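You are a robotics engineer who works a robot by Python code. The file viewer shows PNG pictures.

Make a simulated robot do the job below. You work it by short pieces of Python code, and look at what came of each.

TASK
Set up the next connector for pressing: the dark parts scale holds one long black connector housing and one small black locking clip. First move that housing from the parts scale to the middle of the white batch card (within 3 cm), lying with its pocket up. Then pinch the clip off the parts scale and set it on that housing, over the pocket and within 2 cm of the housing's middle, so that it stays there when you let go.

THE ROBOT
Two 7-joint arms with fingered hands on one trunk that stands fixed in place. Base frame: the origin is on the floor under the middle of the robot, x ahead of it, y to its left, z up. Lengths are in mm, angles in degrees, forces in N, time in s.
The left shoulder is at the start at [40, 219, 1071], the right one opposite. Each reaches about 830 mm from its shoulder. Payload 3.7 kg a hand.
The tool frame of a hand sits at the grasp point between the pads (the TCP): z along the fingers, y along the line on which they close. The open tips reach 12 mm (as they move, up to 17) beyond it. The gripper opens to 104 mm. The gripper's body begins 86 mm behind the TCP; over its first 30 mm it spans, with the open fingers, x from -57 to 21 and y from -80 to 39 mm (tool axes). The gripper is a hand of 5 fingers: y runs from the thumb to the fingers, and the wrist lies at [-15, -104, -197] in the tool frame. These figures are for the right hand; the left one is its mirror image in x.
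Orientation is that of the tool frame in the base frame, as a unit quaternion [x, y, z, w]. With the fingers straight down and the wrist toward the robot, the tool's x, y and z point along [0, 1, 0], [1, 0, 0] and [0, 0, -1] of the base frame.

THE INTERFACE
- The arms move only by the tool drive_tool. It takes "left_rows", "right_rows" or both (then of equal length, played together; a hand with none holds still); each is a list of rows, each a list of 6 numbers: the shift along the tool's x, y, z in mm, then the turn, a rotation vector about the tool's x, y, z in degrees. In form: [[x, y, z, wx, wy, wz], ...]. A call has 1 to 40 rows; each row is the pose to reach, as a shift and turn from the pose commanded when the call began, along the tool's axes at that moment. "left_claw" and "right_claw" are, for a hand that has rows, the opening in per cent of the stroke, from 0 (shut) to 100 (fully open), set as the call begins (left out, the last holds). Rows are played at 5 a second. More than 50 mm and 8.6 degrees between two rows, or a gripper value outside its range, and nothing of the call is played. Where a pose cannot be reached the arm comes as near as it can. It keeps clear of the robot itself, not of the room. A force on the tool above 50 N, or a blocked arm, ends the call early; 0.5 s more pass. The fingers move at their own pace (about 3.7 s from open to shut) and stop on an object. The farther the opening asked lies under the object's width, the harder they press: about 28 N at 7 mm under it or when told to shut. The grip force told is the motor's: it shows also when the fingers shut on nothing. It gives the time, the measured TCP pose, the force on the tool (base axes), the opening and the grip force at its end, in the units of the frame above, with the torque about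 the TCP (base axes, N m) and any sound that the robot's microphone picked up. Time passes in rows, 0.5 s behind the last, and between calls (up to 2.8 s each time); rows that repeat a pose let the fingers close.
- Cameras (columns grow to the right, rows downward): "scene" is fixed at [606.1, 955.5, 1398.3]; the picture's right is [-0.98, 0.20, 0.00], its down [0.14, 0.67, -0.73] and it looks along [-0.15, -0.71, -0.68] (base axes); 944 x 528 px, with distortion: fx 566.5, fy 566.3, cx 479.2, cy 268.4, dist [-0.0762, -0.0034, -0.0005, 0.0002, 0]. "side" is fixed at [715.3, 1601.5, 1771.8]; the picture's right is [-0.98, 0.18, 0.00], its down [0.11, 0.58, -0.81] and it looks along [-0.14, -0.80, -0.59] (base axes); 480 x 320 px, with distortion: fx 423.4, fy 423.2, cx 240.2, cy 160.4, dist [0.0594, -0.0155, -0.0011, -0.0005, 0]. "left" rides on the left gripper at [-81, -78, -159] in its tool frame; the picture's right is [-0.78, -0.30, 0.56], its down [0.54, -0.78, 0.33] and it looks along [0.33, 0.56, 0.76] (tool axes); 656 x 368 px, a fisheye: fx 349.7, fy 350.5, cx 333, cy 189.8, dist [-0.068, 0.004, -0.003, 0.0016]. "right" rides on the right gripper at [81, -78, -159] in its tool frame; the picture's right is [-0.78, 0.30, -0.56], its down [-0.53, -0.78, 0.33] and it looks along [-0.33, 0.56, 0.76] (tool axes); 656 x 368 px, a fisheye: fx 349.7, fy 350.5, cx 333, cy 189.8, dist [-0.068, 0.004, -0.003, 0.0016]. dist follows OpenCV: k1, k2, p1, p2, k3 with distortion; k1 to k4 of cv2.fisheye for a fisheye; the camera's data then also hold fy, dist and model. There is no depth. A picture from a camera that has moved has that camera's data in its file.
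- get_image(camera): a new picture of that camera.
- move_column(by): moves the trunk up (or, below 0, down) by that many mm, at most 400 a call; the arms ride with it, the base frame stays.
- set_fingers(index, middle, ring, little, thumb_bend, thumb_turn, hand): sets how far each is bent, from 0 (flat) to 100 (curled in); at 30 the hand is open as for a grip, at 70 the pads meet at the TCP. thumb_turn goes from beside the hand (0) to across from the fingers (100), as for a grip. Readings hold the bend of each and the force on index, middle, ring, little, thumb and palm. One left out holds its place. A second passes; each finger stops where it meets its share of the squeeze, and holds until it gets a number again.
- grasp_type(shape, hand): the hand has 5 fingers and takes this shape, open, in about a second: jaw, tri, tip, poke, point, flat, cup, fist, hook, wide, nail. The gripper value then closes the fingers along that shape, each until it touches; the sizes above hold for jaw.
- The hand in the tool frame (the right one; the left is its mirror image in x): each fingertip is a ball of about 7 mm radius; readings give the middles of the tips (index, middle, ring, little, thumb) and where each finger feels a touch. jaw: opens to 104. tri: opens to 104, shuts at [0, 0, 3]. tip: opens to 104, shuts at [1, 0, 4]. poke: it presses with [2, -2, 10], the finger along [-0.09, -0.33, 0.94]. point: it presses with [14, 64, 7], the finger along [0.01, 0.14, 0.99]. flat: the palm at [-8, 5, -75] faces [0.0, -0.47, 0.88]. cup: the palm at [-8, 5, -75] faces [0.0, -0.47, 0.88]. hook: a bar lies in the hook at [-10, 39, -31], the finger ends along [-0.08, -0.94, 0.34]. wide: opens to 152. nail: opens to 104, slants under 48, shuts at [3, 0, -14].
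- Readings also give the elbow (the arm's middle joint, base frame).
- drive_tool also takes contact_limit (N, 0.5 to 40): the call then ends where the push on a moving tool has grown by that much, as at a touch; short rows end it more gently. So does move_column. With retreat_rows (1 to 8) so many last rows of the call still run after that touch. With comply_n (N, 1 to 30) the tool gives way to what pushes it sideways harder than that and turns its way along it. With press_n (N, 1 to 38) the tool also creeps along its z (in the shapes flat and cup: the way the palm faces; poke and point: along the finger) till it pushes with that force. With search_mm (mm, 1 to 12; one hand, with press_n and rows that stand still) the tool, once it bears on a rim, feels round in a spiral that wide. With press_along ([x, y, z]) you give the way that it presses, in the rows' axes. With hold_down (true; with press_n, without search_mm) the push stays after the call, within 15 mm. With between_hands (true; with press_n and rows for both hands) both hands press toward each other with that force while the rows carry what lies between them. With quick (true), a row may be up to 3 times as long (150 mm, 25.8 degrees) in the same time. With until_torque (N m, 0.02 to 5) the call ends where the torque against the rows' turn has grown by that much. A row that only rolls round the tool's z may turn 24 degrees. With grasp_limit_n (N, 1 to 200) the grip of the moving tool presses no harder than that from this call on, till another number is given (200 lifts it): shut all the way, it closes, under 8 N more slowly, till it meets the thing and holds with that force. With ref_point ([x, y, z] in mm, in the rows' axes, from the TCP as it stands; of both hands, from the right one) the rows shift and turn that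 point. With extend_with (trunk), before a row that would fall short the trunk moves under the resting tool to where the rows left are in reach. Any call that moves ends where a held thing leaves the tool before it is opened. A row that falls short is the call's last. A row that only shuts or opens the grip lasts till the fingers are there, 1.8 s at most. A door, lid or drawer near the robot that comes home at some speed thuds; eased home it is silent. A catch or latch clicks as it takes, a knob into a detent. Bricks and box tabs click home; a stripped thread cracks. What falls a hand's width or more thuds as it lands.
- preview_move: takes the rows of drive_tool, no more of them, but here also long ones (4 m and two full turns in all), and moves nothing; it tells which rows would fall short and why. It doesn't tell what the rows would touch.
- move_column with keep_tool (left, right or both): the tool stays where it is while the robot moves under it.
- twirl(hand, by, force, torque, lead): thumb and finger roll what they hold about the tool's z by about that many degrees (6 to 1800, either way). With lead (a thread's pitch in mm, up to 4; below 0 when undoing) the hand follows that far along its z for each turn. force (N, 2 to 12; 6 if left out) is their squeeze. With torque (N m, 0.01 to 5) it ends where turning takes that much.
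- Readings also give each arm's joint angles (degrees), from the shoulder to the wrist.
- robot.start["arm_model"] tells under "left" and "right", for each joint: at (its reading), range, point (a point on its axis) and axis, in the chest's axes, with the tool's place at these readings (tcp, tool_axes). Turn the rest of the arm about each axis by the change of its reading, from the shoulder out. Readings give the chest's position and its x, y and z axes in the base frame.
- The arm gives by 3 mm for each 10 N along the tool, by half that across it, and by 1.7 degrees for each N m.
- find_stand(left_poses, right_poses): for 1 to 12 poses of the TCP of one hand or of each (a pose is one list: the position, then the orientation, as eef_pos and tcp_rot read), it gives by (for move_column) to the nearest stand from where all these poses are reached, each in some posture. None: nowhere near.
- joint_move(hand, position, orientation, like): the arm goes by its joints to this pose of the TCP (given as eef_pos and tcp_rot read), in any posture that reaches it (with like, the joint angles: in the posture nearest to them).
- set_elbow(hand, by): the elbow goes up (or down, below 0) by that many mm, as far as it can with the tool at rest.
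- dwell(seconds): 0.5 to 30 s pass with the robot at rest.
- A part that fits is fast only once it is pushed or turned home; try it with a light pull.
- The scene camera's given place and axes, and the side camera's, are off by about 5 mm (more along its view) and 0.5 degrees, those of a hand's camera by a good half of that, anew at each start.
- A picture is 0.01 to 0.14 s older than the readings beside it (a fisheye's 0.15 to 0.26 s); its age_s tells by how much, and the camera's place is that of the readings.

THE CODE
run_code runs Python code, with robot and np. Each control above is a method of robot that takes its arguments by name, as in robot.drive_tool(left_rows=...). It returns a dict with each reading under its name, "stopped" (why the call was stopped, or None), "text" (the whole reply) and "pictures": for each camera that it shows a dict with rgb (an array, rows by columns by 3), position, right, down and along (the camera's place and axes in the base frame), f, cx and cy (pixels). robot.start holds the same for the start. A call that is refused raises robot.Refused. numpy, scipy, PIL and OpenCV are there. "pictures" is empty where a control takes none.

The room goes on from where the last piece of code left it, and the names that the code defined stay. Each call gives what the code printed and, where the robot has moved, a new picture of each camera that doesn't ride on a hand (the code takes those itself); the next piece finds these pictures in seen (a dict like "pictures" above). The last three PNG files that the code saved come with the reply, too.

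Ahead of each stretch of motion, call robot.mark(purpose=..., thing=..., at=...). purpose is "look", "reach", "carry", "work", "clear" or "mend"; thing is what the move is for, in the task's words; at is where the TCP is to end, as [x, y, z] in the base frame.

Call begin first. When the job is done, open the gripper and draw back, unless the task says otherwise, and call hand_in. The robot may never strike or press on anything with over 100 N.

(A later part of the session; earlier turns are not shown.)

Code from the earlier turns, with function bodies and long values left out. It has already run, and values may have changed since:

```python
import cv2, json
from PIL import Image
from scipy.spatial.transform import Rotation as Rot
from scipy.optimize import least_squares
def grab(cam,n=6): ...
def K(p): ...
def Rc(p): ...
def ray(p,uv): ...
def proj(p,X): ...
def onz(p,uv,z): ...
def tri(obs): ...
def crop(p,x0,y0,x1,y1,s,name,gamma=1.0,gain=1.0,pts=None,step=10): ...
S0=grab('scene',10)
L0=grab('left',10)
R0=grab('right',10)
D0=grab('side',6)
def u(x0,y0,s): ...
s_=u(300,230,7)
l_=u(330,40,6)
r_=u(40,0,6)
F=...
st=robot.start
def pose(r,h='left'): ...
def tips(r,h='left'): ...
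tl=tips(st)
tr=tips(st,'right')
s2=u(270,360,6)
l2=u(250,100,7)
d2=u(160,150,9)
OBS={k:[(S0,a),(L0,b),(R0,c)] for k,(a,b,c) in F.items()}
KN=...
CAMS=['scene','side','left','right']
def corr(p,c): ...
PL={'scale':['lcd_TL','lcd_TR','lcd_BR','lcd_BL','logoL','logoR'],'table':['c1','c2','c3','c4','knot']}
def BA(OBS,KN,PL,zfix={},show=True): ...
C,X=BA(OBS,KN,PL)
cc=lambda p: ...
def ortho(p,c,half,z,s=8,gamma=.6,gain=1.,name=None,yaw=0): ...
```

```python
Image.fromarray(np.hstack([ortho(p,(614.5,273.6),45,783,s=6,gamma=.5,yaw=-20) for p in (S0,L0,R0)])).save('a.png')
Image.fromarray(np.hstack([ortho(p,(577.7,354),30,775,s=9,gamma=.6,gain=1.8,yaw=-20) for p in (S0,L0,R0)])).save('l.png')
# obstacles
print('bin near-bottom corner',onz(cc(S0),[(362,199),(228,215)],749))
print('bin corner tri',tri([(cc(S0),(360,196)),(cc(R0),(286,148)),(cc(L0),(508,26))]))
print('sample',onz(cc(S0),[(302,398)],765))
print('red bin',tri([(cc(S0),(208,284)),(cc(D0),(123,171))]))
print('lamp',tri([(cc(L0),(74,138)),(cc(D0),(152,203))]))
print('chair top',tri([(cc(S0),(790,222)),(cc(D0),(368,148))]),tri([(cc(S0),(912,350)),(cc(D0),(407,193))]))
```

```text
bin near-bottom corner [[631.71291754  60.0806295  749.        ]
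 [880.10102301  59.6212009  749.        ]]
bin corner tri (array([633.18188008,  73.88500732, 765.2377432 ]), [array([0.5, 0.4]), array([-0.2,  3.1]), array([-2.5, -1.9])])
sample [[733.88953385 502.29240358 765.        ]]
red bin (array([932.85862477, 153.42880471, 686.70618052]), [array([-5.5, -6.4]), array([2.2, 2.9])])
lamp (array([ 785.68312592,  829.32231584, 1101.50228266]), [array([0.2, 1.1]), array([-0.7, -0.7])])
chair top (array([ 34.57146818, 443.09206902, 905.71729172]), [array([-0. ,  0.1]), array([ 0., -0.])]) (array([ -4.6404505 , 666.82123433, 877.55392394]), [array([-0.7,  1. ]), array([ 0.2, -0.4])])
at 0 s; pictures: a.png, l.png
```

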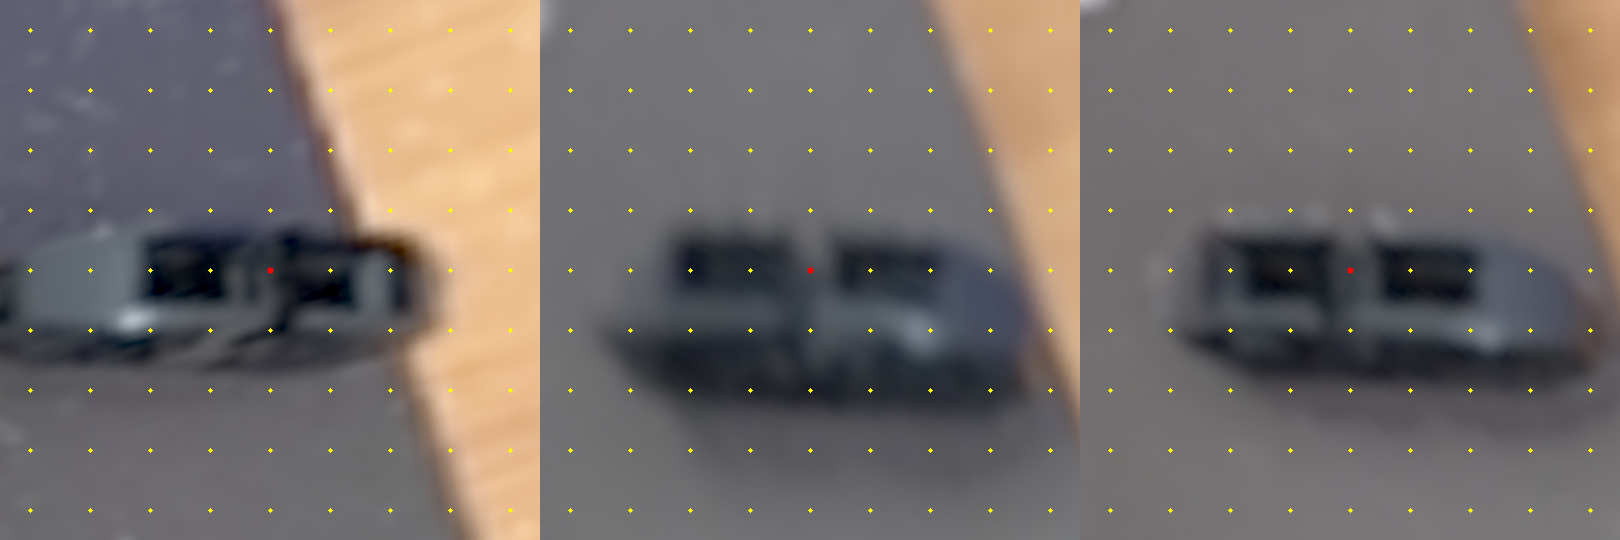

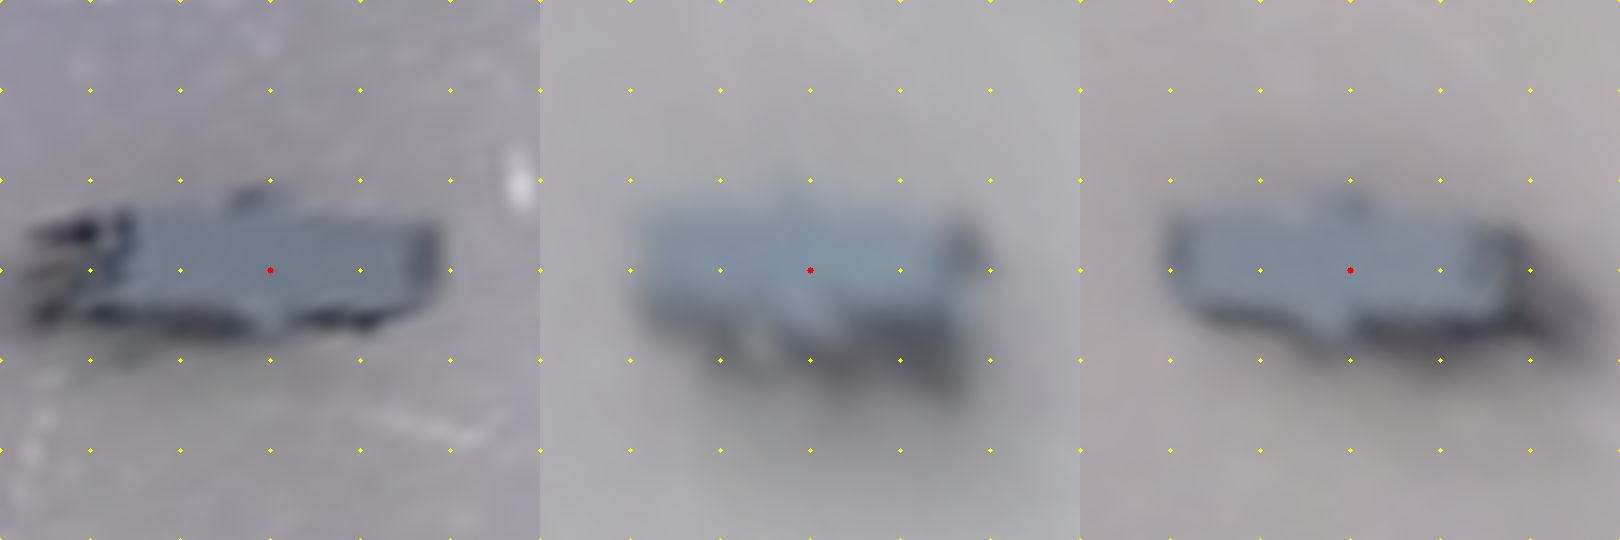

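```python
RD=np.array([[0,1,0],[1,0,0],[0,0,-1.]]).T
def Ry(yaw): return Rot.from_euler('z',yaw,degrees=True).as_matrix()@RD
def P7(p,yaw): return [float(v) for v in p]+[float(v) for v in Rot.from_matrix(Ry(yaw)).as_quat()]
def rel(p0,R0_,p,R): return [float(v) for v in np.r_[R0_.T@(np.array(p)-p0),Rot.from_matrix(R0_.T@R).as_rotvec(degrees=True)]]
p0,Rs=pose(st)
for yaw in (4,15,25,35):
    print(yaw,robot.find_stand(left_poses=[P7((614,273,781),-22),P7((637,559,763),yaw),P7((637,559,840),yaw),P7((578,354,778),-22)])['text'])
    print('   ',robot.preview_move(left_rows=[rel(p0,Rs,(614,273,850),Ry(-22)),rel(p0,Rs,(614,273,781),Ry(-22)),rel(p0,Rs,(637,559,830),Ry(yaw)),rel(p0,Rs,(637,559,760),Ry(yaw))])['text'])
```

```text
4 by: None
    every row is in reach
left fingertips at the last pose, as now bent (base frame): [[696.0, 556.0, 758.0], [696.0, 573.0, 757.0], [696.0, 590.0, 761.0], [692.0, 605.0, 780.0], [579.0, 554.0, 759.0]]
15 by: None
    every row is in reach
left fingertips at the last pose, as now bent (base frame): [[696.0, 567.0, 758.0], [692.0, 584.0, 757.0], [689.0, 601.0, 761.0], [682.0, 614.0, 780.0], [581.0, 543.0, 759.0]]
25 by: None
    every row is in reach
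left fingertips at the last pose, as now bent (base frame): [[693.0, 577.0, 758.0], [687.0, 593.0, 757.0], [681.0, 609.0, 761.0], [672.0, 621.0, 780.0], [585.0, 533.0, 759.0]]
35 by: None
    every row is in reach
left fingertips at the last pose, as now bent (base frame): [[689.0, 586.0, 758.0], [680.0, 601.0, 757.0], [671.0, 615.0, 761.0], [660.0, 626.0, 780.0], [590.0, 524.0, 759.0]]
at 0 s; pictures: scene, side
```

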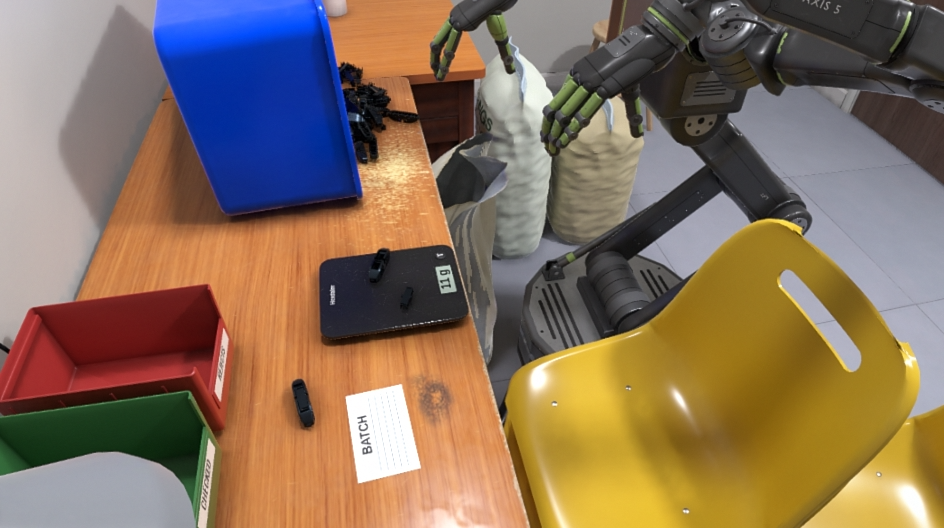

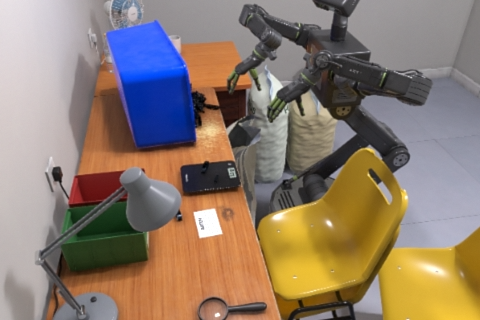

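```python
for nm,ps in (('hous',[P7((614,273,781),-22)]),('clip',[P7((578,354,778),-22)]),('card4',[P7((637,559,763),4)]),('card30',[P7((637,559,763),30)]),('card45',[P7((637,559,763),45)]),('card30n',[P7((627,553,763),30)])):
    print(nm,robot.find_stand(left_poses=ps)['text'])
for yaw in (4,20,35):
  for e in (5,15,30):
    q=np.array([637+e*.87,559+e*.5])
    print(yaw,e,robot.preview_move(left_rows=[rel(p0,Rs,(614,273,850),Ry(-22)),rel(p0,Rs,(*q,830),Ry(yaw)),rel(p0,Rs,(*q,760),Ry(yaw))])['text'].split('\nleft fingertips')[0])
AM=st['arm_model']['left']
def fk(q):
    T=np.eye(4); pts=[]
    for i in range(7):
        a=np.array(AM['axis'][i]);a/=np.linalg.norm(a); p=np.array(AM['point'][i])
        pts.append(T[:3,:3]@p+T[:3,3])
        R=Rot.from_rotvec(a*np.radians(q[i]-AM['at'][i])).as_matrix(); M=np.eye(4); M[:3,:3]=R; M[:3,3]=p-R@p; T=T@M
    return T[:3,:3]@np.array(AM['tcp'])+T[:3,3],T[:3,:3]@np.array(AM['tool_axes']).T,np.array(pts)
for e in (2,10,20,30,40,50):
    q=list(AM['at']);q[3]=e; _,_,pp=fk(q); print(e,np.linalg.norm(pp[5]-pp[1]).round(1))
t,R,pp=fk(AM['at']); w=R.T@(pp[5]-t); print(w)
for yaw in (4,20,30,40):
    print(yaw,[np.linalg.norm(np.array([637,559,z])+Ry(yaw)@w-[40,219,1071]).round(1) for z in (760,830,870)])
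```

```text
hous by: -100.0
clip by: 0.0
card4 by: None
card30 by: None
card45 by: None
card30n by: -100.0
4 5 left hand would fall short: row 3 (row 3: the arm is stretched; short by 23.0 mm and 0.0 degrees; the last pose is in reach with the trunk moved by -50.0 mm; with extend_with the robot looks for a place from which the rows are in reach)
4 15 left hand would fall short: row 2, 3 (row 2: the arm is stretched; short by 10.0 mm and 1.0 degrees; no clear posture reaches the last pose from here; it does with the tool turned by [23.0, -20.0, 0.0] degrees about the base axes; with extend_with the robot looks for a place from which the rows are in reach)
4 30 left hand would fall short: row 2, 3 (row 2: the arm is stretched; short by 35.0 mm and 3.0 degrees; no clear posture reaches the last pose from here; with extend_with the robot looks for a place from which the rows are in reach)
20 5 every row is in reach
20 15 every row is in reach
20 30 left hand would fall short: row 2, 3 (row 2: the arm is stretched; short by 11.0 mm and 1.0 degrees; no clear posture reaches the last pose from here; it does with the tool turned by [10.0, -28.0, 0.0] degrees about the base axes; with extend_with the robot looks for a place from which the rows are in reach)
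35 5 every row is in reach
35 15 every row is in reach
35 30 left hand would fall short: row 3 (row 3: joint 4 at its end (1 is at the shoulder); short by 69.0 mm and 0.0 degrees; the last pose is in reach with the trunk moved by -100.0 mm; with extend_with the robot looks for a place from which the rows are in reach)
2 610.7
10 611.2
20 607.8
30 599.7
40 587.0
50 569.9
[  14.99892 -104.42636 -197.29108]
4 [np.float64(612.9), np.float64(603.9), np.float64(602.3)]
20 [np.float64(598.4), np.float64(589.1), np.float64(587.5)]
30 [np.float64(593.7), np.float64(584.3), np.float64(582.7)]
40 [np.float64(592.6), np.float64(583.3), np.float64(581.6)]
at 0 s; pictures: scene, side
```

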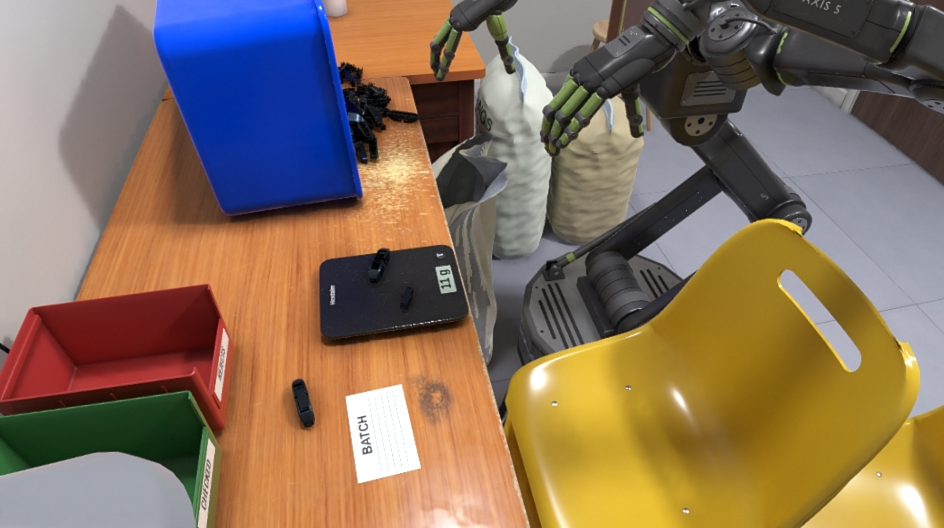

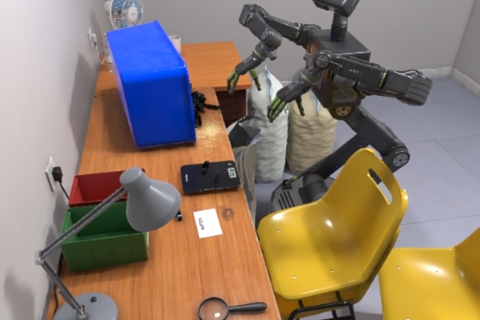

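```python
last=st
def show(r):
    global last; last=r
    p,R=pose(r)
    print('t',r['time'],'stop',r['stopped'],'pos',p,'yaw',np.degrees(np.arctan2(R[1,1],R[0,1])).round(2),'z',R[:,2].round(4))
    for k in r:
        if k.startswith('left_') and k not in('left_eef_pos','left_tcp_rot'): print('  ',k,r[k])
        elif not k.startswith(('left_','right_')) and k not in('text','pictures','time','stopped','chest axes'): print('  ',k,r[k])
def path(ctrl,yaw,n,r=None,turn=(0,1)):
    p0,R0_=pose(r or last); pts=np.array([p0]+[np.array(c,float) for c in ctrl]); R1=Ry(yaw) if np.isscalar(yaw) else yaw
    from scipy.special import comb
    t=np.linspace(0,1,400); m=len(pts)-1
    B=sum(comb(m,i)*(t**i*(1-t)**(m-i))[:,None]*pts[i] for i in range(m+1))
    s=np.r_[0,np.cumsum(np.linalg.norm(np.diff(B,axis=0),axis=1))]; s/=s[-1]
    w=Rot.from_matrix(R0_.T@R1).as_rotvec(degrees=True); rows=[]
    for i in range(1,n+1):
        a=i/n; e=.25*a+.75*a*a*(3-2*a)
        p=np.array([np.interp(e,s,B[:,j]) for j in range(3)])
        f=np.clip((e-turn[0])/(turn[1]-turn[0]),0,1)
        rows.append([float(v) for v in np.r_[R0_.T@(p-p0),w*f]])
    return rows
goal=[613,272,822]
rows=path([(590,282,915),goal],-22.5,13)
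print(robot.preview_move(left_rows=rows)['text'])
robot.mark(purpose='reach',thing='long black connector housing',at=goal)
show(robot.grasp_type(shape='tri',hand='left'))
show(robot.drive_tool(left_rows=rows,left_claw=38))
L1=grab('left',12);L1['cam']='left'; S1=grab('scene',4);S1['cam']='scene'; r1=last
crop(L1,0,0,656,368,2,'l.png',0.7,step=50)
crop(L1,290,170,470,350,6,'a.png',0.55,pts=proj(cc(L1),np.r_[tips(last),[X['rib']]]))
```

```text
every row is in reach
left fingertips at the last pose, as now bent (base frame): [[666.0, 243.0, 820.0], [673.0, 259.0, 819.0], [681.0, 274.0, 823.0], [684.0, 289.0, 842.0], [560.0, 294.0, 821.0]]
t 0.9 stop None pos [ 326.3  368.7 1032.3] yaw 0.0 z [ 0.     -0.0028 -1.    ]
   left_force [0.3, -1.9, 0.1]
   left_wrist_torque [-0.03, 0.01, 0.01]
   left_grip_width 102.2
   left_grasp_force 0.0
   left_shape tri
   left_bend [31.0, 30.0, 93.0, 92.0, 30.0, 97.0]
   left_finger forces [0.0, 0.1, 0.0, 0.0, 0.0, 0.1]
   left_fingertips [[-9.3, 57.4, 2.6], [8.3, 58.8, 4.4], [24.7, -6.7, -52.3], [37.1, -9.1, -54.8], [-0.1, -59.4, 2.2]]
   left_joint angles [45.2, 113.5, -18.3, 130.5, 102.6, -68.3, 32.7]
   left_elbow [-32.6, 511.6, 1170.0]
   trunk travel left (down, up) [-308.0, 164.0]
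   chest position [0.7, 1.7, 1069.5]
t 4.6 stop None pos [613.8 271.3 823.4] yaw -22.33 z [ 5.0e-04  2.8e-03 -1.0e+00]
   left_force [-0.5, 0.6, -1.1]
   left_wrist_torque [0.0, 0.0, 0.0]
   left_grip_width 40.2
   left_grasp_force 0.0
   left_shape tri
   left_bend [55.0, 55.0, 95.0, 96.0, 54.0, 100.0]
   left_finger forces [0.0, 0.0, 0.0, 0.0, 0.0, 0.0]
   left_fingertips [[-8.3, 27.1, 3.6], [8.5, 27.0, 3.6], [25.5, -7.1, -54.8], [36.0, -7.6, -62.7], [0.3, -28.3, 2.4]]
   left_joint angles [-65.5, 140.3, 37.7, 80.2, 115.0, -23.1, 4.0]
   left_elbow [274.7, 411.7, 1162.8]
   left joints allow a turn about the tool's z of [0.0, 0.0]
   trunk travel left (down, up) [-308.0, 164.0]
   chest position [3.2, 1.1, 1068.0]
at 5 s; pictures: scene, side, l.png, a.png
```

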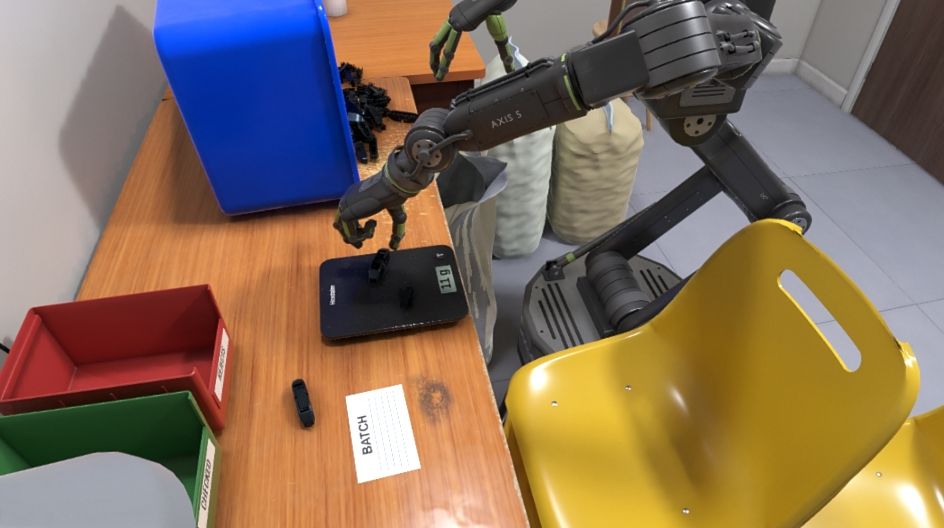

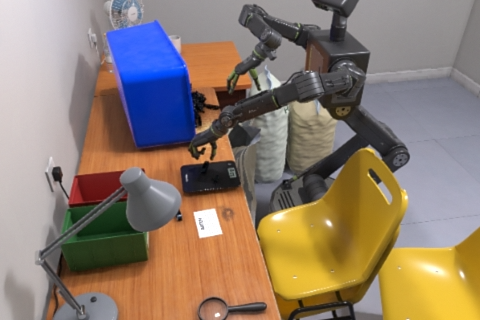

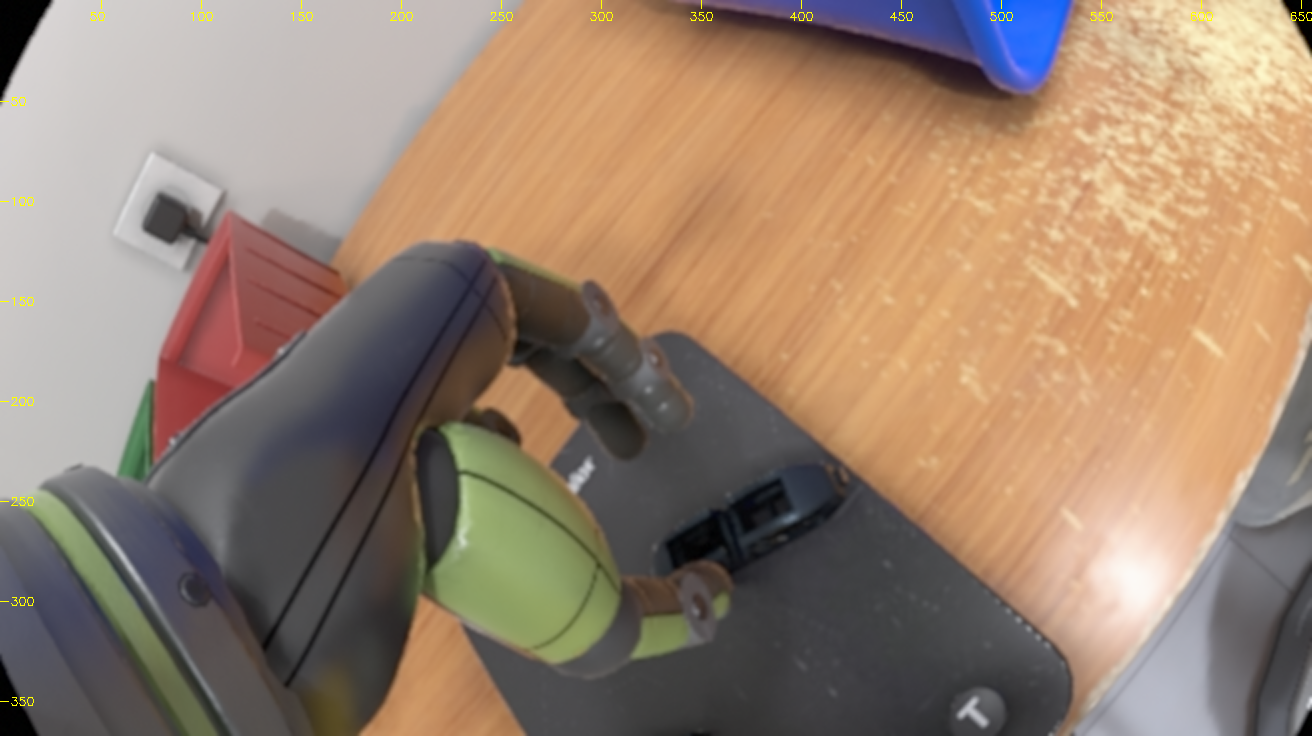

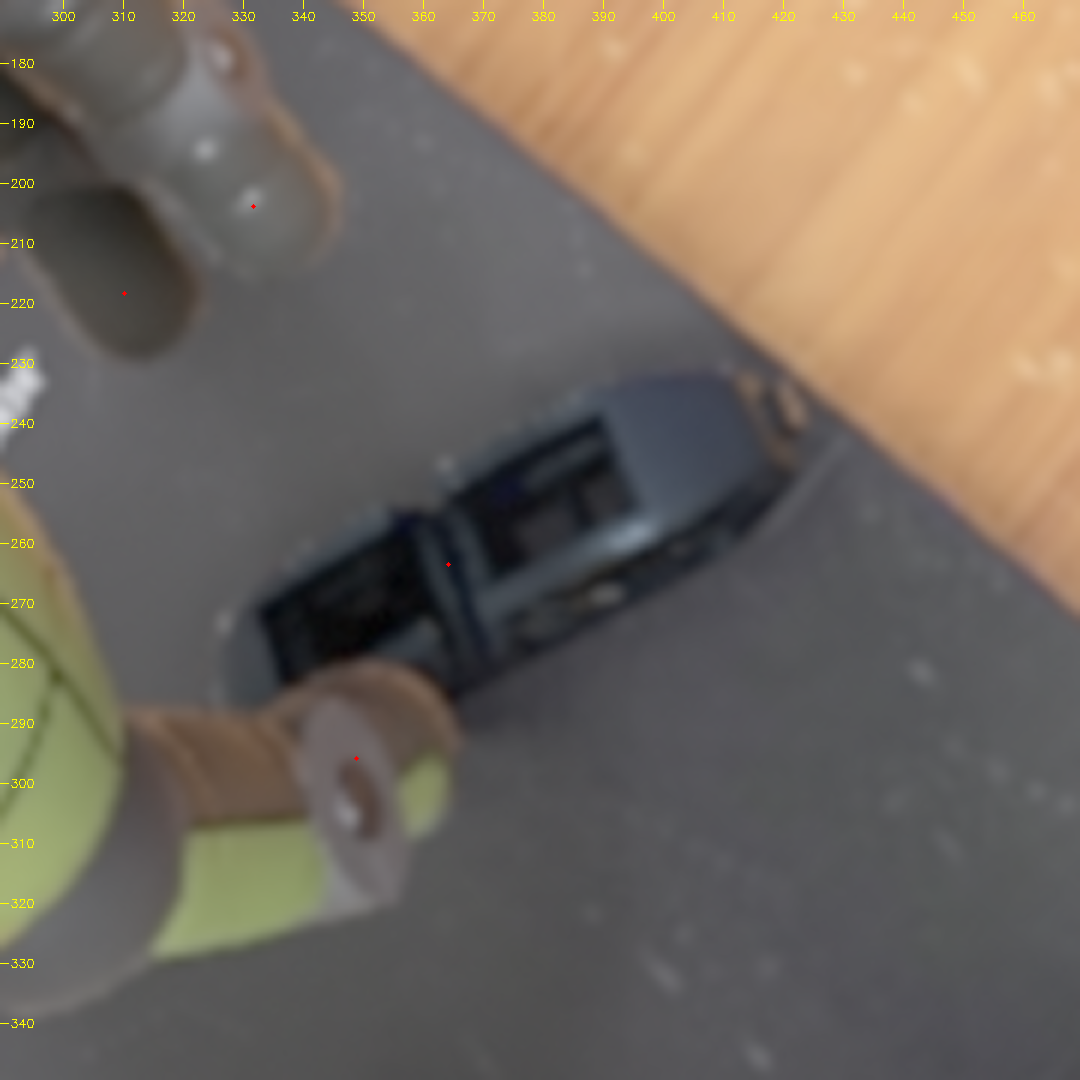

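```python
a_=u(290,170,6); w_=u(0,0,2)
t1=tips(r1)
KN+= [(L1,t1[0],(334,204)),(L1,t1[1],(311.5,218)),(L1,t1[4],(351.5,294))]
OBS['rib'].append((L1,a_(449,560)))
OBS['logoR'].append((L1,w_(593,460)))
OBS['T']=[(S0,s_(977,175)),(L0,l_(750,554)),(R0,r_(509,811)),(L1,w_(973,712))]
OBS['pk1']=[(L1,a_(603,414)),(R0,r_(822,497)),(L0,l_(587,240))]
OBS['pk2']=[(L1,a_(640,510)),(R0,r_(789,518)),(L0,l_(595,273))]
OBS['pk3']=[(L1,a_(257,605)),(S0,s_(501,270)),(L0,l_(429,287))]
C,X=BA(OBS,KN,PL)
ortho(L1,(614.5,273.6),45,783,s=11,gamma=.5,gain=1.4,yaw=-22.5,name='a.png')
p0,Rs=pose(last)
for yaw in (20,28,35):
    print(robot.preview_move(left_rows=[rel(p0,Rs,(614,273,780),Ry(-22.5)),rel(p0,Rs,(614,273,830),Ry(-22.5)),rel(p0,Rs,(637,559,820),Ry(yaw)),rel(p0,Rs,(637,559,758),Ry(yaw)),rel(p0,Rs,(637,559,820),Ry(yaw)),rel(p0,Rs,(578,354,820),Ry(-22)),rel(p0,Rs,(578,354,770),Ry(-22)),rel(p0,Rs,(578,354,820),Ry(-22)),rel(p0,Rs,(637,559,820),Ry(yaw)),rel(p0,Rs,(637,559,770),Ry(yaw))])['text'])
print(r1['text'])
```

```text
cost 42.034412356594316 110
scene [ 7.73 -1.84  4.45 -0.46  0.4  -0.23]
side [-0.31  1.28 -3.24 -0.08  0.08 -0.08]
left [ 1.37  3.24  1.42  0.03  0.28 -0.08]
right [ 2.    0.4   7.26 -0.12  0.07  0.2 ]
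lcd_TL [527.5 350.9 766.6] [0.9 0.9 1.4]
lcd_TR [526.9 288.9 766.7] [0.8 0.8 1.4]
lcd_BR [501.5 288.6 766.7] [0.8 0.8 1.4]
lcd_BL [501.4 351.  766.6] [0.8 0.9 1.4]
logoL [691.  342.7 766.7] [1.7 1.5 1.4]
logoR [691.1 298.5 766.7] [1.5 1.  1.4]
clip [578.5 353.1 775.1] [1.6 1.4 2.3]
rib [614.7 273.2 782.4] [1.4 0.9 2.2]
pockA [620.2 284.3 782.8] [1.7 1.4 2.3]
pockB [611.4 261.2 780.7] [1.7 1.3 2.4]
c1 [604.4 491.1 748.2] [1.2 1.3 1.7]
c2 [595.3 619.5 748.2] [1.4 1.5 1.7]
c3 [672.6 624.8 748.2] [1.6 1.7 1.7]
c4 [681.8 496.3 748.2] [1.5 1.6 1.7]
knot [562.3 522.4 748.2] [1.6 1.8 1.7]
T [515.4 265.3 769.3] [0.7 0.6 1.5]
pk1 [609.  250.3 786.7] [1.7 0.6 2.8]
pk2 [599.1 254.7 786.2] [1.5 0.6 2.6]
pk3 [627.9 292.2 785.5] [1.  0.7 1.5]
left hand would fall short: row 1, 3, 4, 5, 9, 10 (row 1: joint 1, 2 at its end (1 is at the shoulder); short by 6.0 mm and 0.0 degrees; another posture of the arm reaches the last pose; with extend_with the robot looks for a place from which the rows are in reach)
left fingertips at the last pose, as now bent (base frame): [[666.0, 560.0, 765.0], [661.0, 576.0, 766.0], [623.0, 580.0, 824.0], [618.0, 590.0, 831.0], [612.0, 549.0, 766.0]]
left hand would fall short: row 1, 3, 4, 5, 9, 10 (row 1: joint 1, 2 at its end (1 is at the shoulder); short by 6.0 mm and 0.0 degrees; another posture of the arm reaches the last pose; with extend_with the robot looks for a place from which the rows are in reach)
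left fingertips at the last pose, as now bent (base frame): [[666.0, 564.0, 765.0], [658.0, 579.0, 766.0], [620.0, 578.0, 824.0], [614.0, 587.0, 831.0], [613.0, 545.0, 766.0]]
left hand would fall short: row 1, 3, 4, 5, 9, 10 (row 1: joint 1, 2 at its end (1 is at the shoulder); short by 6.0 mm and 0.0 degrees; another posture of the arm reaches the last pose; with extend_with the robot looks for a place from which the rows are in reach)
left fingertips at the last pose, as now bent (base frame): [[665.0, 567.0, 765.0], [655.0, 581.0, 766.0], [618.0, 575.0, 824.0], [611.0, 584.0, 831.0], [615.0, 543.0, 766.0]]
time: 4.6
left_eef_pos: [613.8, 271.3, 823.4]
left_tcp_rot: [0.831, 0.557, 0.001, -0.001]
left_force: [-0.5, 0.6, -1.1]
left_wrist_torque: [0.0, 0.0, 0.0]
left_grip_width: 40.2
left_grasp_force: 0.0
left_shape: tri
left_bend: [55.0, 55.0, 95.0, 96.0, 54.0, 100.0]
left_finger forces: [0.0, 0.0, 0.0, 0.0, 0.0, 0.0]
left_fingertips: [[-8.3, 27.1, 3.6], [8.5, 27.0, 3.6], [25.5, -7.1, -54.8], [36.0, -7.6, -62.7], [0.3, -28.3, 2.4]]
left_joint angles: [-65.5, 140.3, 37.7, 80.2, 115.0, -23.1, 4.0]
left_elbow: [274.7, 411.7, 1162.8]
right_eef_pos: [419.4, 78.1, 995.1]
right_tcp_rot: [0.707, 0.707, -0.001, 0.0]
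right_force: [-0.3, 0.1, -0.2]
right_wrist_torque: [0.0, -0.01, 0.01]
right_grip_width: 103.8
right_grasp_force: 0.0
right_shape: jaw
right_bend: [30.0, 30.0, 30.0, 30.0, 30.0, 97.0]
right_finger forces: [0.0, 0.0, 0.0, 0.1, 0.0, 0.0]
right_fingertips: [[5.3, 57.9, 3.3], [-10.5, 58.9, 4.0], [-28.3, 59.1, 0.3], [-43.3, 56.6, -18.4], [0.1, -58.8, 2.0]]
right_joint angles: [111.7, 5.6, -87.3, 103.1, -104.6, 94.6, -83.4]
right_elbow: [337.0, -231.8, 1189.2]
left joints allow a turn about the tool's z of: [0.0, 0.0]
trunk travel left (down, up): [-308.0, 164.0]
chest position: [3.2, 1.1, 1068.0]
chest axes: [[1.0, 0.0, -0.0022], [0.0, 1.0, -0.0016], [0.0022, 0.0016, 1.0]]
at 5 s; pictures: scene, side, a.png
```

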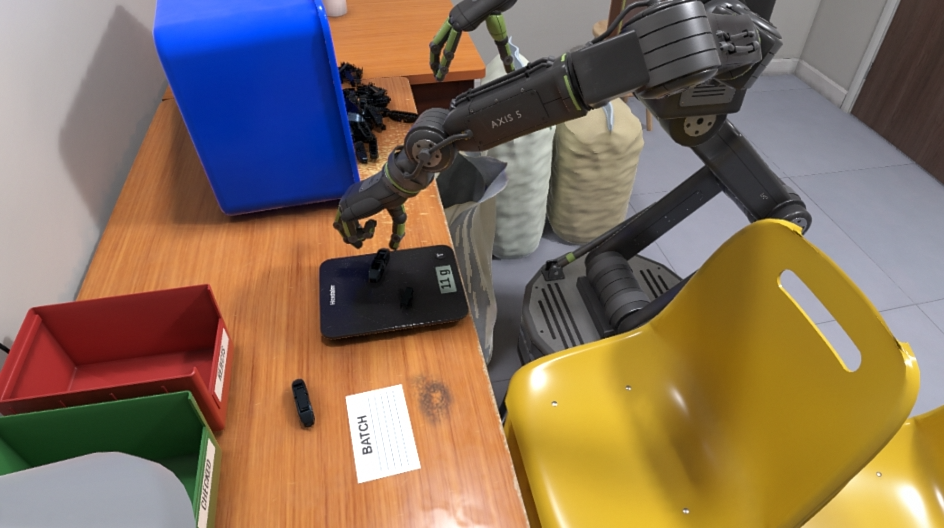

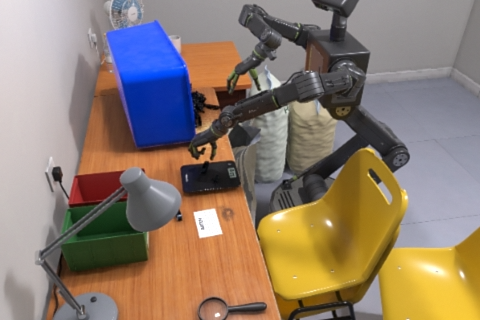

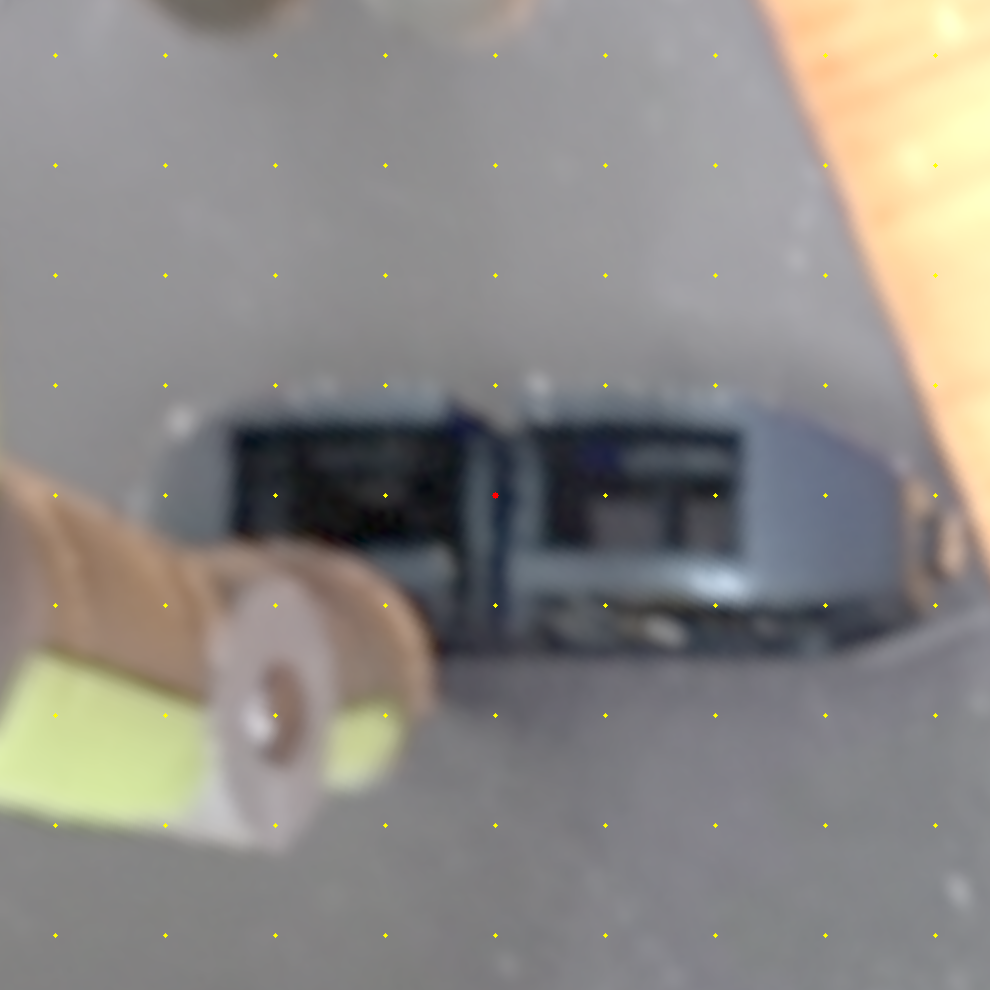

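```python
from scipy.optimize import minimize
lo=np.array([a for a,b in AM['range']]);hi=np.array([b for a,b in AM['range']])
q_now=np.array(last['left_joint angles'])
ch=np.array(last['chest position'])
t,R,pp=fk(q_now); print('fk check',t+ch,last['left_eef_pos'],pp+ch)
off=np.array(last['left_eef_pos'])-(t+ch)
def best(p,yaw,drop,q0=q_now):
    tgt=np.array(p)-off-(ch-[0,0,drop]); Rt=Ry(yaw) if np.isscalar(yaw) else yaw
    def eq(x):
        t,R,_=fk(x[:7]); return np.r_[(t-tgt)/5,Rot.from_matrix(Rt.T@R).as_rotvec(degrees=True)]
    s=minimize(lambda x:-x[7],np.r_[q0,0],constraints=[{'type':'eq','fun':eq},{'type':'ineq','fun':lambda x:np.r_[x[:7]-lo-x[7],hi-x[:7]-x[7]]}],method='SLSQP',options={'maxiter':80})
    return s.x[7].round(1),s.x[:7].round(0),np.abs(eq(s.x)).max().round(2),(fk(s.x[:7])[2][3]+ch-[0,0,drop]).round(0)
for drop in (0,60,100,140,180,220):
    print('drop',drop)
    for p,yaw in (((614,273,779),-22.5),((637,559,759),28),((630,555,759),28),((637,559,820),28),((578,353,770),-22)):
        print('   ',p,yaw,best(p,yaw,drop))
```

```text
fk check [614.15635443 268.76929726 825.64630208] [613.8, 271.3, 823.4] [[  42.7         149.5        1068.9       ]
 [  42.75252507  218.00015959 1069.02400272]
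 [ 109.32979648  278.74482581 1099.58545651]
 [ 278.46270171  411.00319539 1159.65711407]
 [ 364.21167078  392.03535714 1121.41073626]
 [ 522.16480097  321.54903492 1022.65235918]
 [ 552.97329479  309.17340604  978.82838722]]
drop 0
    (614, 273, 779) -22.5 (np.float64(-0.7), array([-67., 148.,  25.,  78., 143., -12., -17.]), np.float64(0.0), array([ 300.,  380., 1161.]))
    (637, 559, 759) 28 (np.float64(-15.7), array([-82., 147.,  -0.,  37., 178., -23.,  -4.]), np.float64(0.0), array([ 310.,  389., 1088.]))
    (630, 555, 759) 28 (np.float64(-12.9), array([-79., 147.,  -0.,  43., 174., -20.,  -2.]), np.float64(0.0), array([ 307.,  391., 1101.]))
    (637, 559, 820) 28 (np.float64(-5.6), array([-72., 146.,  -0.,  43., 168., -26.,   2.]), np.float64(0.0), array([ 299.,  394., 1134.]))
    (578, 353, 770) -22 (np.float64(2.5), array([-63., 138.,  19.,  80., 161., -13., -43.]), np.float64(0.0), array([ 264.,  427., 1159.]))
drop 60
    (614, 273, 779) -22.5 (np.float64(4.5), array([-61., 142.,  33.,  80., 125., -22.,  -3.]), np.float64(0.0), array([ 277.,  402., 1118.]))
    (637, 559, 759) 28 (np.float64(-5.7), array([-72., 146.,  -0.,  43., 168., -26.,   2.]), np.float64(0.0), array([ 300.,  394., 1073.]))
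    (630, 555, 759) 28 (np.float64(-3.1), array([-69., 146.,  -0.,  47., 164., -24.,   4.]), np.float64(0.0), array([ 295.,  397., 1084.]))
    (637, 559, 820) 28 (np.float64(2.1), array([-64., 145.,   3.,  44., 158., -32.,   6.]), np.float64(0.0), array([ 285.,  399., 1106.]))
    (578, 353, 770) -22 (np.float64(11.4), array([-55., 136.,  20.,  83., 147., -19., -28.]), np.float64(0.0), array([ 242.,  435., 1128.]))
drop 100
    (614, 273, 779) -22.5 (np.float64(7.2), array([-59., 140.,  38.,  80., 121., -30.,   0.]), np.float64(0.0), array([ 265.,  413., 1086.]))
    (637, 559, 759) 28 (np.float64(-0.3), array([-66., 146.,  -0.,  44., 164., -30.,   4.]), np.float64(0.0), array([ 292.,  395., 1057.]))
    (630, 555, 759) 28 (np.float64(2.3), array([-64., 145.,   2.,  49., 157., -28.,   8.]), np.float64(0.0), array([ 284.,  401., 1066.]))
    (637, 559, 820) 28 (np.float64(5.3), array([-61., 142.,  13.,  43., 143., -39.,  12.]), np.float64(0.0), array([ 272.,  411., 1076.]))
    (578, 353, 770) -22 (np.float64(14.9), array([-51., 132.,  25.,  84., 134., -27., -18.]), np.float64(0.0), array([ 225.,  447., 1093.]))
drop 140
    (614, 273, 779) -22.5 (np.float64(9.1), array([-57., 138.,  43.,  79., 118., -37.,   1.]), np.float64(0.0), array([ 256.,  420., 1051.]))
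    (637, 559, 759) 28 (np.float64(3.8), array([-62., 143.,   8.,  44., 149., -35.,  10.]), np.float64(0.0), array([ 278.,  406., 1031.]))
    (630, 555, 759) 28 (np.float64(6.2), array([-60., 141.,  11.,  48., 140., -35.,  15.]), np.float64(0.0), array([ 267.,  415., 1037.]))
    (637, 559, 820) 28 (np.float64(7.0), array([-59., 140.,  22.,  40., 133., -46.,  13.]), np.float64(0.0), array([ 265.,  416., 1041.]))
    (578, 353, 770) -22 (np.float64(17.4), array([-49., 130.,  31.,  83., 128., -34., -13.]), np.float64(0.0), array([ 211.,  456., 1056.]))
drop 180
    (614, 273, 779) -22.5 (np.float64(10.2), array([-56., 137.,  49.,  78., 117., -44.,   1.]), np.float64(0.0), array([ 250.,  424., 1015.]))
    (637, 559, 759) 28 (np.float64(6.3), array([-60., 141.,  17.,  42., 138., -42.,  13.]), np.float64(0.0), array([268., 414., 999.]))
    (630, 555, 759) 28 (np.float64(8.6), array([-57., 138.,  20.,  46., 130., -42.,  17.]), np.float64(0.0), array([ 257.,  423., 1004.]))
    (637, 559, 820) 28 (np.float64(7.1), array([-59., 140.,  30.,  34., 127., -54.,  12.]), np.float64(0.0), array([ 265.,  414., 1003.]))
    (578, 353, 770) -22 (np.float64(19.0), array([-47., 128.,  37.,  82., 124., -42., -11.]), np.float64(0.0), array([ 203.,  460., 1018.]))
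drop 220
    (614, 273, 779) -22.5 (np.float64(10.6), array([-55., 136.,  56.,  75., 115., -52.,   1.]), np.float64(0.0), array([248., 424., 977.]))
    (637, 559, 759) 28 (np.float64(7.2), array([-59., 140.,  26.,  37., 130., -50.,  13.]), np.float64(0.0), array([264., 416., 963.]))
    (630, 555, 759) 28 (np.float64(9.6), array([-56., 137.,  28.,  43., 124., -50.,  17.]), np.float64(0.0), array([252., 426., 968.]))
    (637, 559, 820) 28 (np.float64(5.0), array([-61., 142.,  41.,  24., 122., -62.,   8.]), np.float64(0.0), array([276., 403., 961.]))
    (578, 353, 770) -22 (np.float64(19.7), array([-46., 127.,  43.,  79., 122., -50.,  -9.]), np.float64(0.0), array([200., 462., 980.]))
at 5 s; pictures: none, as the robot has not moved
```

```python
AM_L=AM; AM=st['arm_model']['right']; offL=off.copy()
qr=np.array(last['right_joint angles']); t,R,pp=fk(qr); off=np.array(last['right_eef_pos'])-(t+ch)
for d in (0,100,170): print(d,best(last['right_eef_pos'],0,d,qr))
AM=AM_L; off=offL
crop(S0,420,0,944,400,2,'a.png',0.8,step=50)
crop(D0,200,0,480,300,4,'l.png',0.8,step=20)
for nm,a,b in (('chair top right corner',(755,223),(358,150)),('chair mid edge',(700,270),(340,174)),('seat corner',(512,378),(259,224)),('sack tip',(507,165),(259,131)),('hip',(700,125),(343,110)),('knee',(795,218),(400,157))):
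    X_,e=tri([(cc(S0),a),(cc(D0),b)]); print(nm,X_.round(0),e)
```

```text
0 (np.float64(28.4), array([119.,   5., -95., 103., -99.,  87., -82.]), np.float64(0.0), array([ 320., -231., 1223.]))
100 (np.float64(28.2), array([133.,   5., -94.,  92., -84.,  87., -93.]), np.float64(0.0), array([ 277., -230., 1183.]))
170 (np.float64(26.4), array([ 141.,    3.,  -95.,   81.,  -76.,   89., -103.]), np.float64(0.0), array([ 245., -219., 1143.]))
chair top right corner [ 42. 390. 861.] [array([-0. ,  0.1]), array([ 0., -0.])]
chair mid edge [ 73. 345. 721.] [array([-1.2,  1.9]), array([ 0.5, -0.8])]
seat corner [396. 327. 474.] [array([-1.4,  0.3]), array([ 0.7, -0.1])]
sack tip [ 306. -110.  670.] [array([-1.1,  1.7]), array([ 0.5, -0.8])]
hip [  3. 128. 882.] [array([ 0.1, -1. ]), array([-0. ,  0.4])]
knee [-322.  129.  605.] [array([-0.8,  2.4]), array([ 0.3, -1.2])]
at 5 s; pictures: a.png, l.png
```

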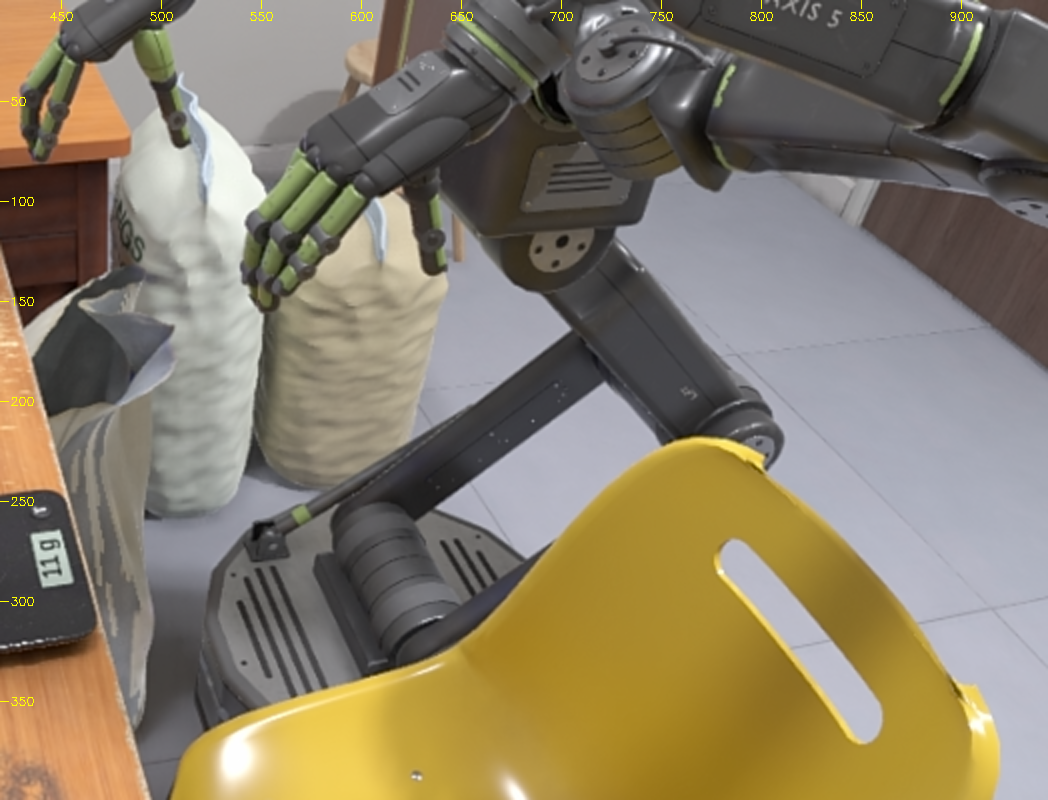

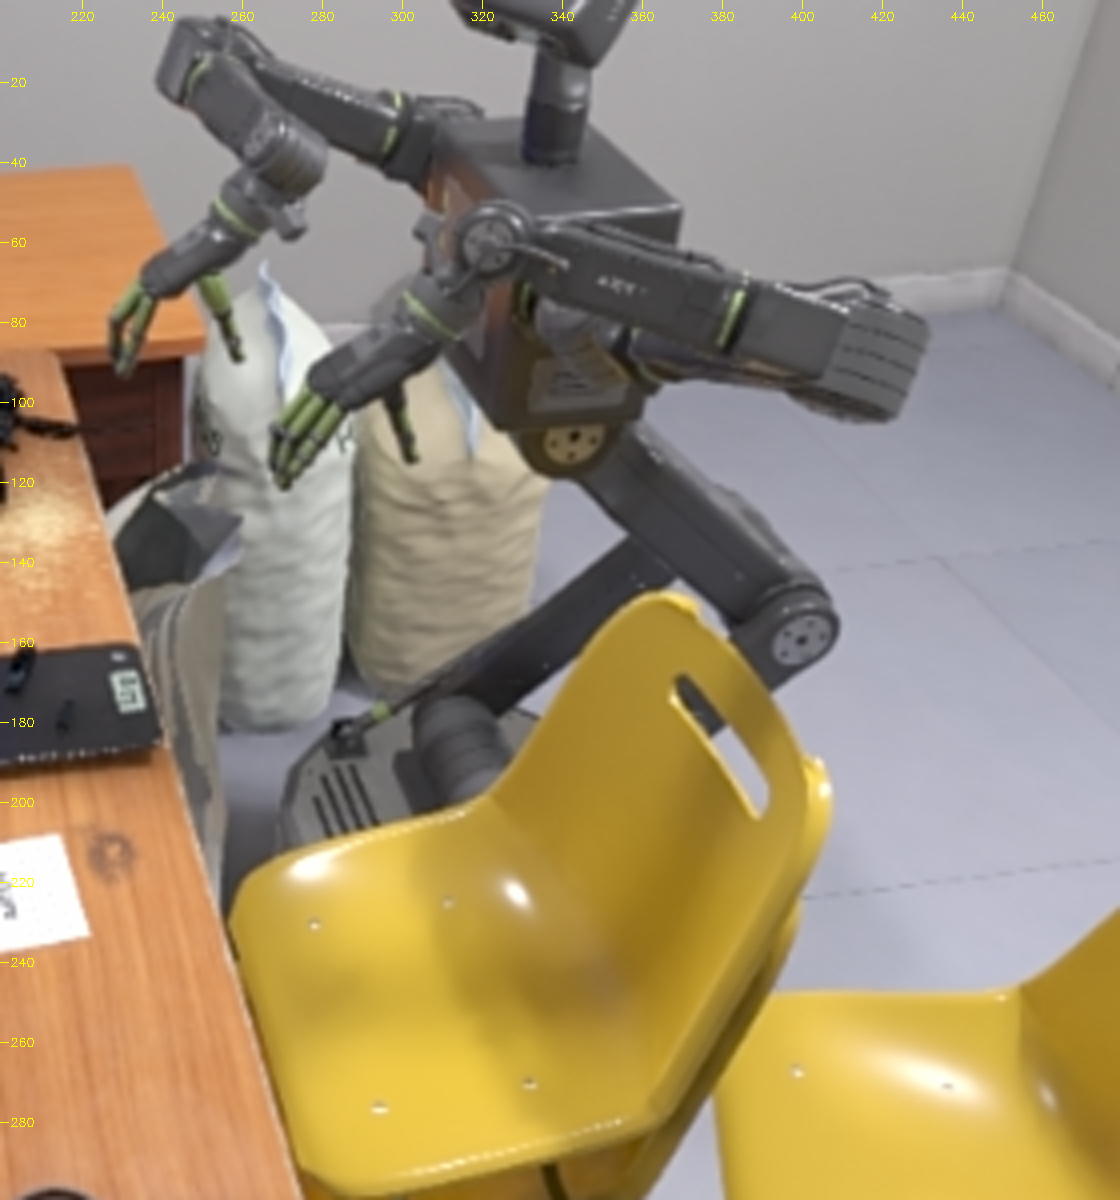

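```python
robot.mark(purpose='reach',thing='long black connector housing',at=[614,272,782])
show(robot.move_column(by=-160,keep_tool='both'))
print(last['right_eef_pos'],last['right_joint angles'])
p0,Rs=pose(last)
for yaw in (22,28,35):
    print(robot.preview_move(left_rows=[rel(p0,Rs,(614,273,780),Ry(-22.5)),rel(p0,Rs,(614,273,830),Ry(-22.5)),rel(p0,Rs,(637,559,810),Ry(yaw)),rel(p0,Rs,(637,559,758),Ry(yaw)),rel(p0,Rs,(637,559,810),Ry(yaw)),rel(p0,Rs,(578,354,820),Ry(-22)),rel(p0,Rs,(578,354,770),Ry(-22)),rel(p0,Rs,(578,354,820),Ry(-22)),rel(p0,Rs,(637,559,810),Ry(yaw)),rel(p0,Rs,(637,559,770),Ry(yaw))])['text'])
L2=grab('left',12);L2['cam']='left'; r2=last
R2=grab('right',10);R2['cam']='right'; S2=grab('scene',4);S2['cam']='scene'
Image.fromarray(np.vstack([ortho(p,(613.8,272),45,786,s=10,gamma=.5,gain=1.4,yaw=-22.5)[250:650] for p in (L2,R2,S0)])).save('a.png')
```

```text
t 7.5 stop None pos [612.5 271.4 823.1] yaw -22.33 z [ 5.0e-04  2.8e-03 -1.0e+00]
   left_force [0.5, 0.4, 0.4]
   left_wrist_torque [0.03, 0.03, -0.03]
   left_grip_width 40.2
   left_grasp_force 0.0
   left_shape tri
   left_bend [55.0, 55.0, 95.0, 96.0, 54.0, 100.0]
   left_finger forces [0.0, 0.0, 0.0, 0.1, 0.0, 0.0]
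   left_fingertips [[-8.3, 27.1, 3.6], [8.5, 27.0, 3.6], [25.5, -7.1, -54.8], [36.0, -7.6, -62.7], [0.3, -28.3, 2.4]]
   left_joint angles [-51.1, 139.4, 44.0, 76.8, 122.6, -43.6, -0.9]
   left_elbow [243.9, 414.6, 1056.7]
   trunk travel left (down, up) [-148.0, 324.0]
   chest position [1.7, 1.8, 913.5]
[419.1, 78.6, 995.6] [125.3, 2.7, -76.7, 83.3, -93.2, 103.0, -100.0]
every row is in reach
left fingertips at the last pose, as now bent (base frame): [[666.0, 561.0, 765.0], [659.0, 577.0, 766.0], [622.0, 579.0, 824.0], [617.0, 589.0, 831.0], [612.0, 548.0, 766.0]]
every row is in reach
left fingertips at the last pose, as now bent (base frame): [[665.0, 564.0, 765.0], [657.0, 579.0, 766.0], [620.0, 577.0, 824.0], [614.0, 587.0, 831.0], [613.0, 545.0, 766.0]]
every row is in reach
left fingertips at the last pose, as now bent (base frame): [[664.0, 567.0, 765.0], [655.0, 581.0, 766.0], [618.0, 575.0, 824.0], [611.0, 584.0, 831.0], [615.0, 542.0, 766.0]]
at 7 s; pictures: scene, side, a.png
```

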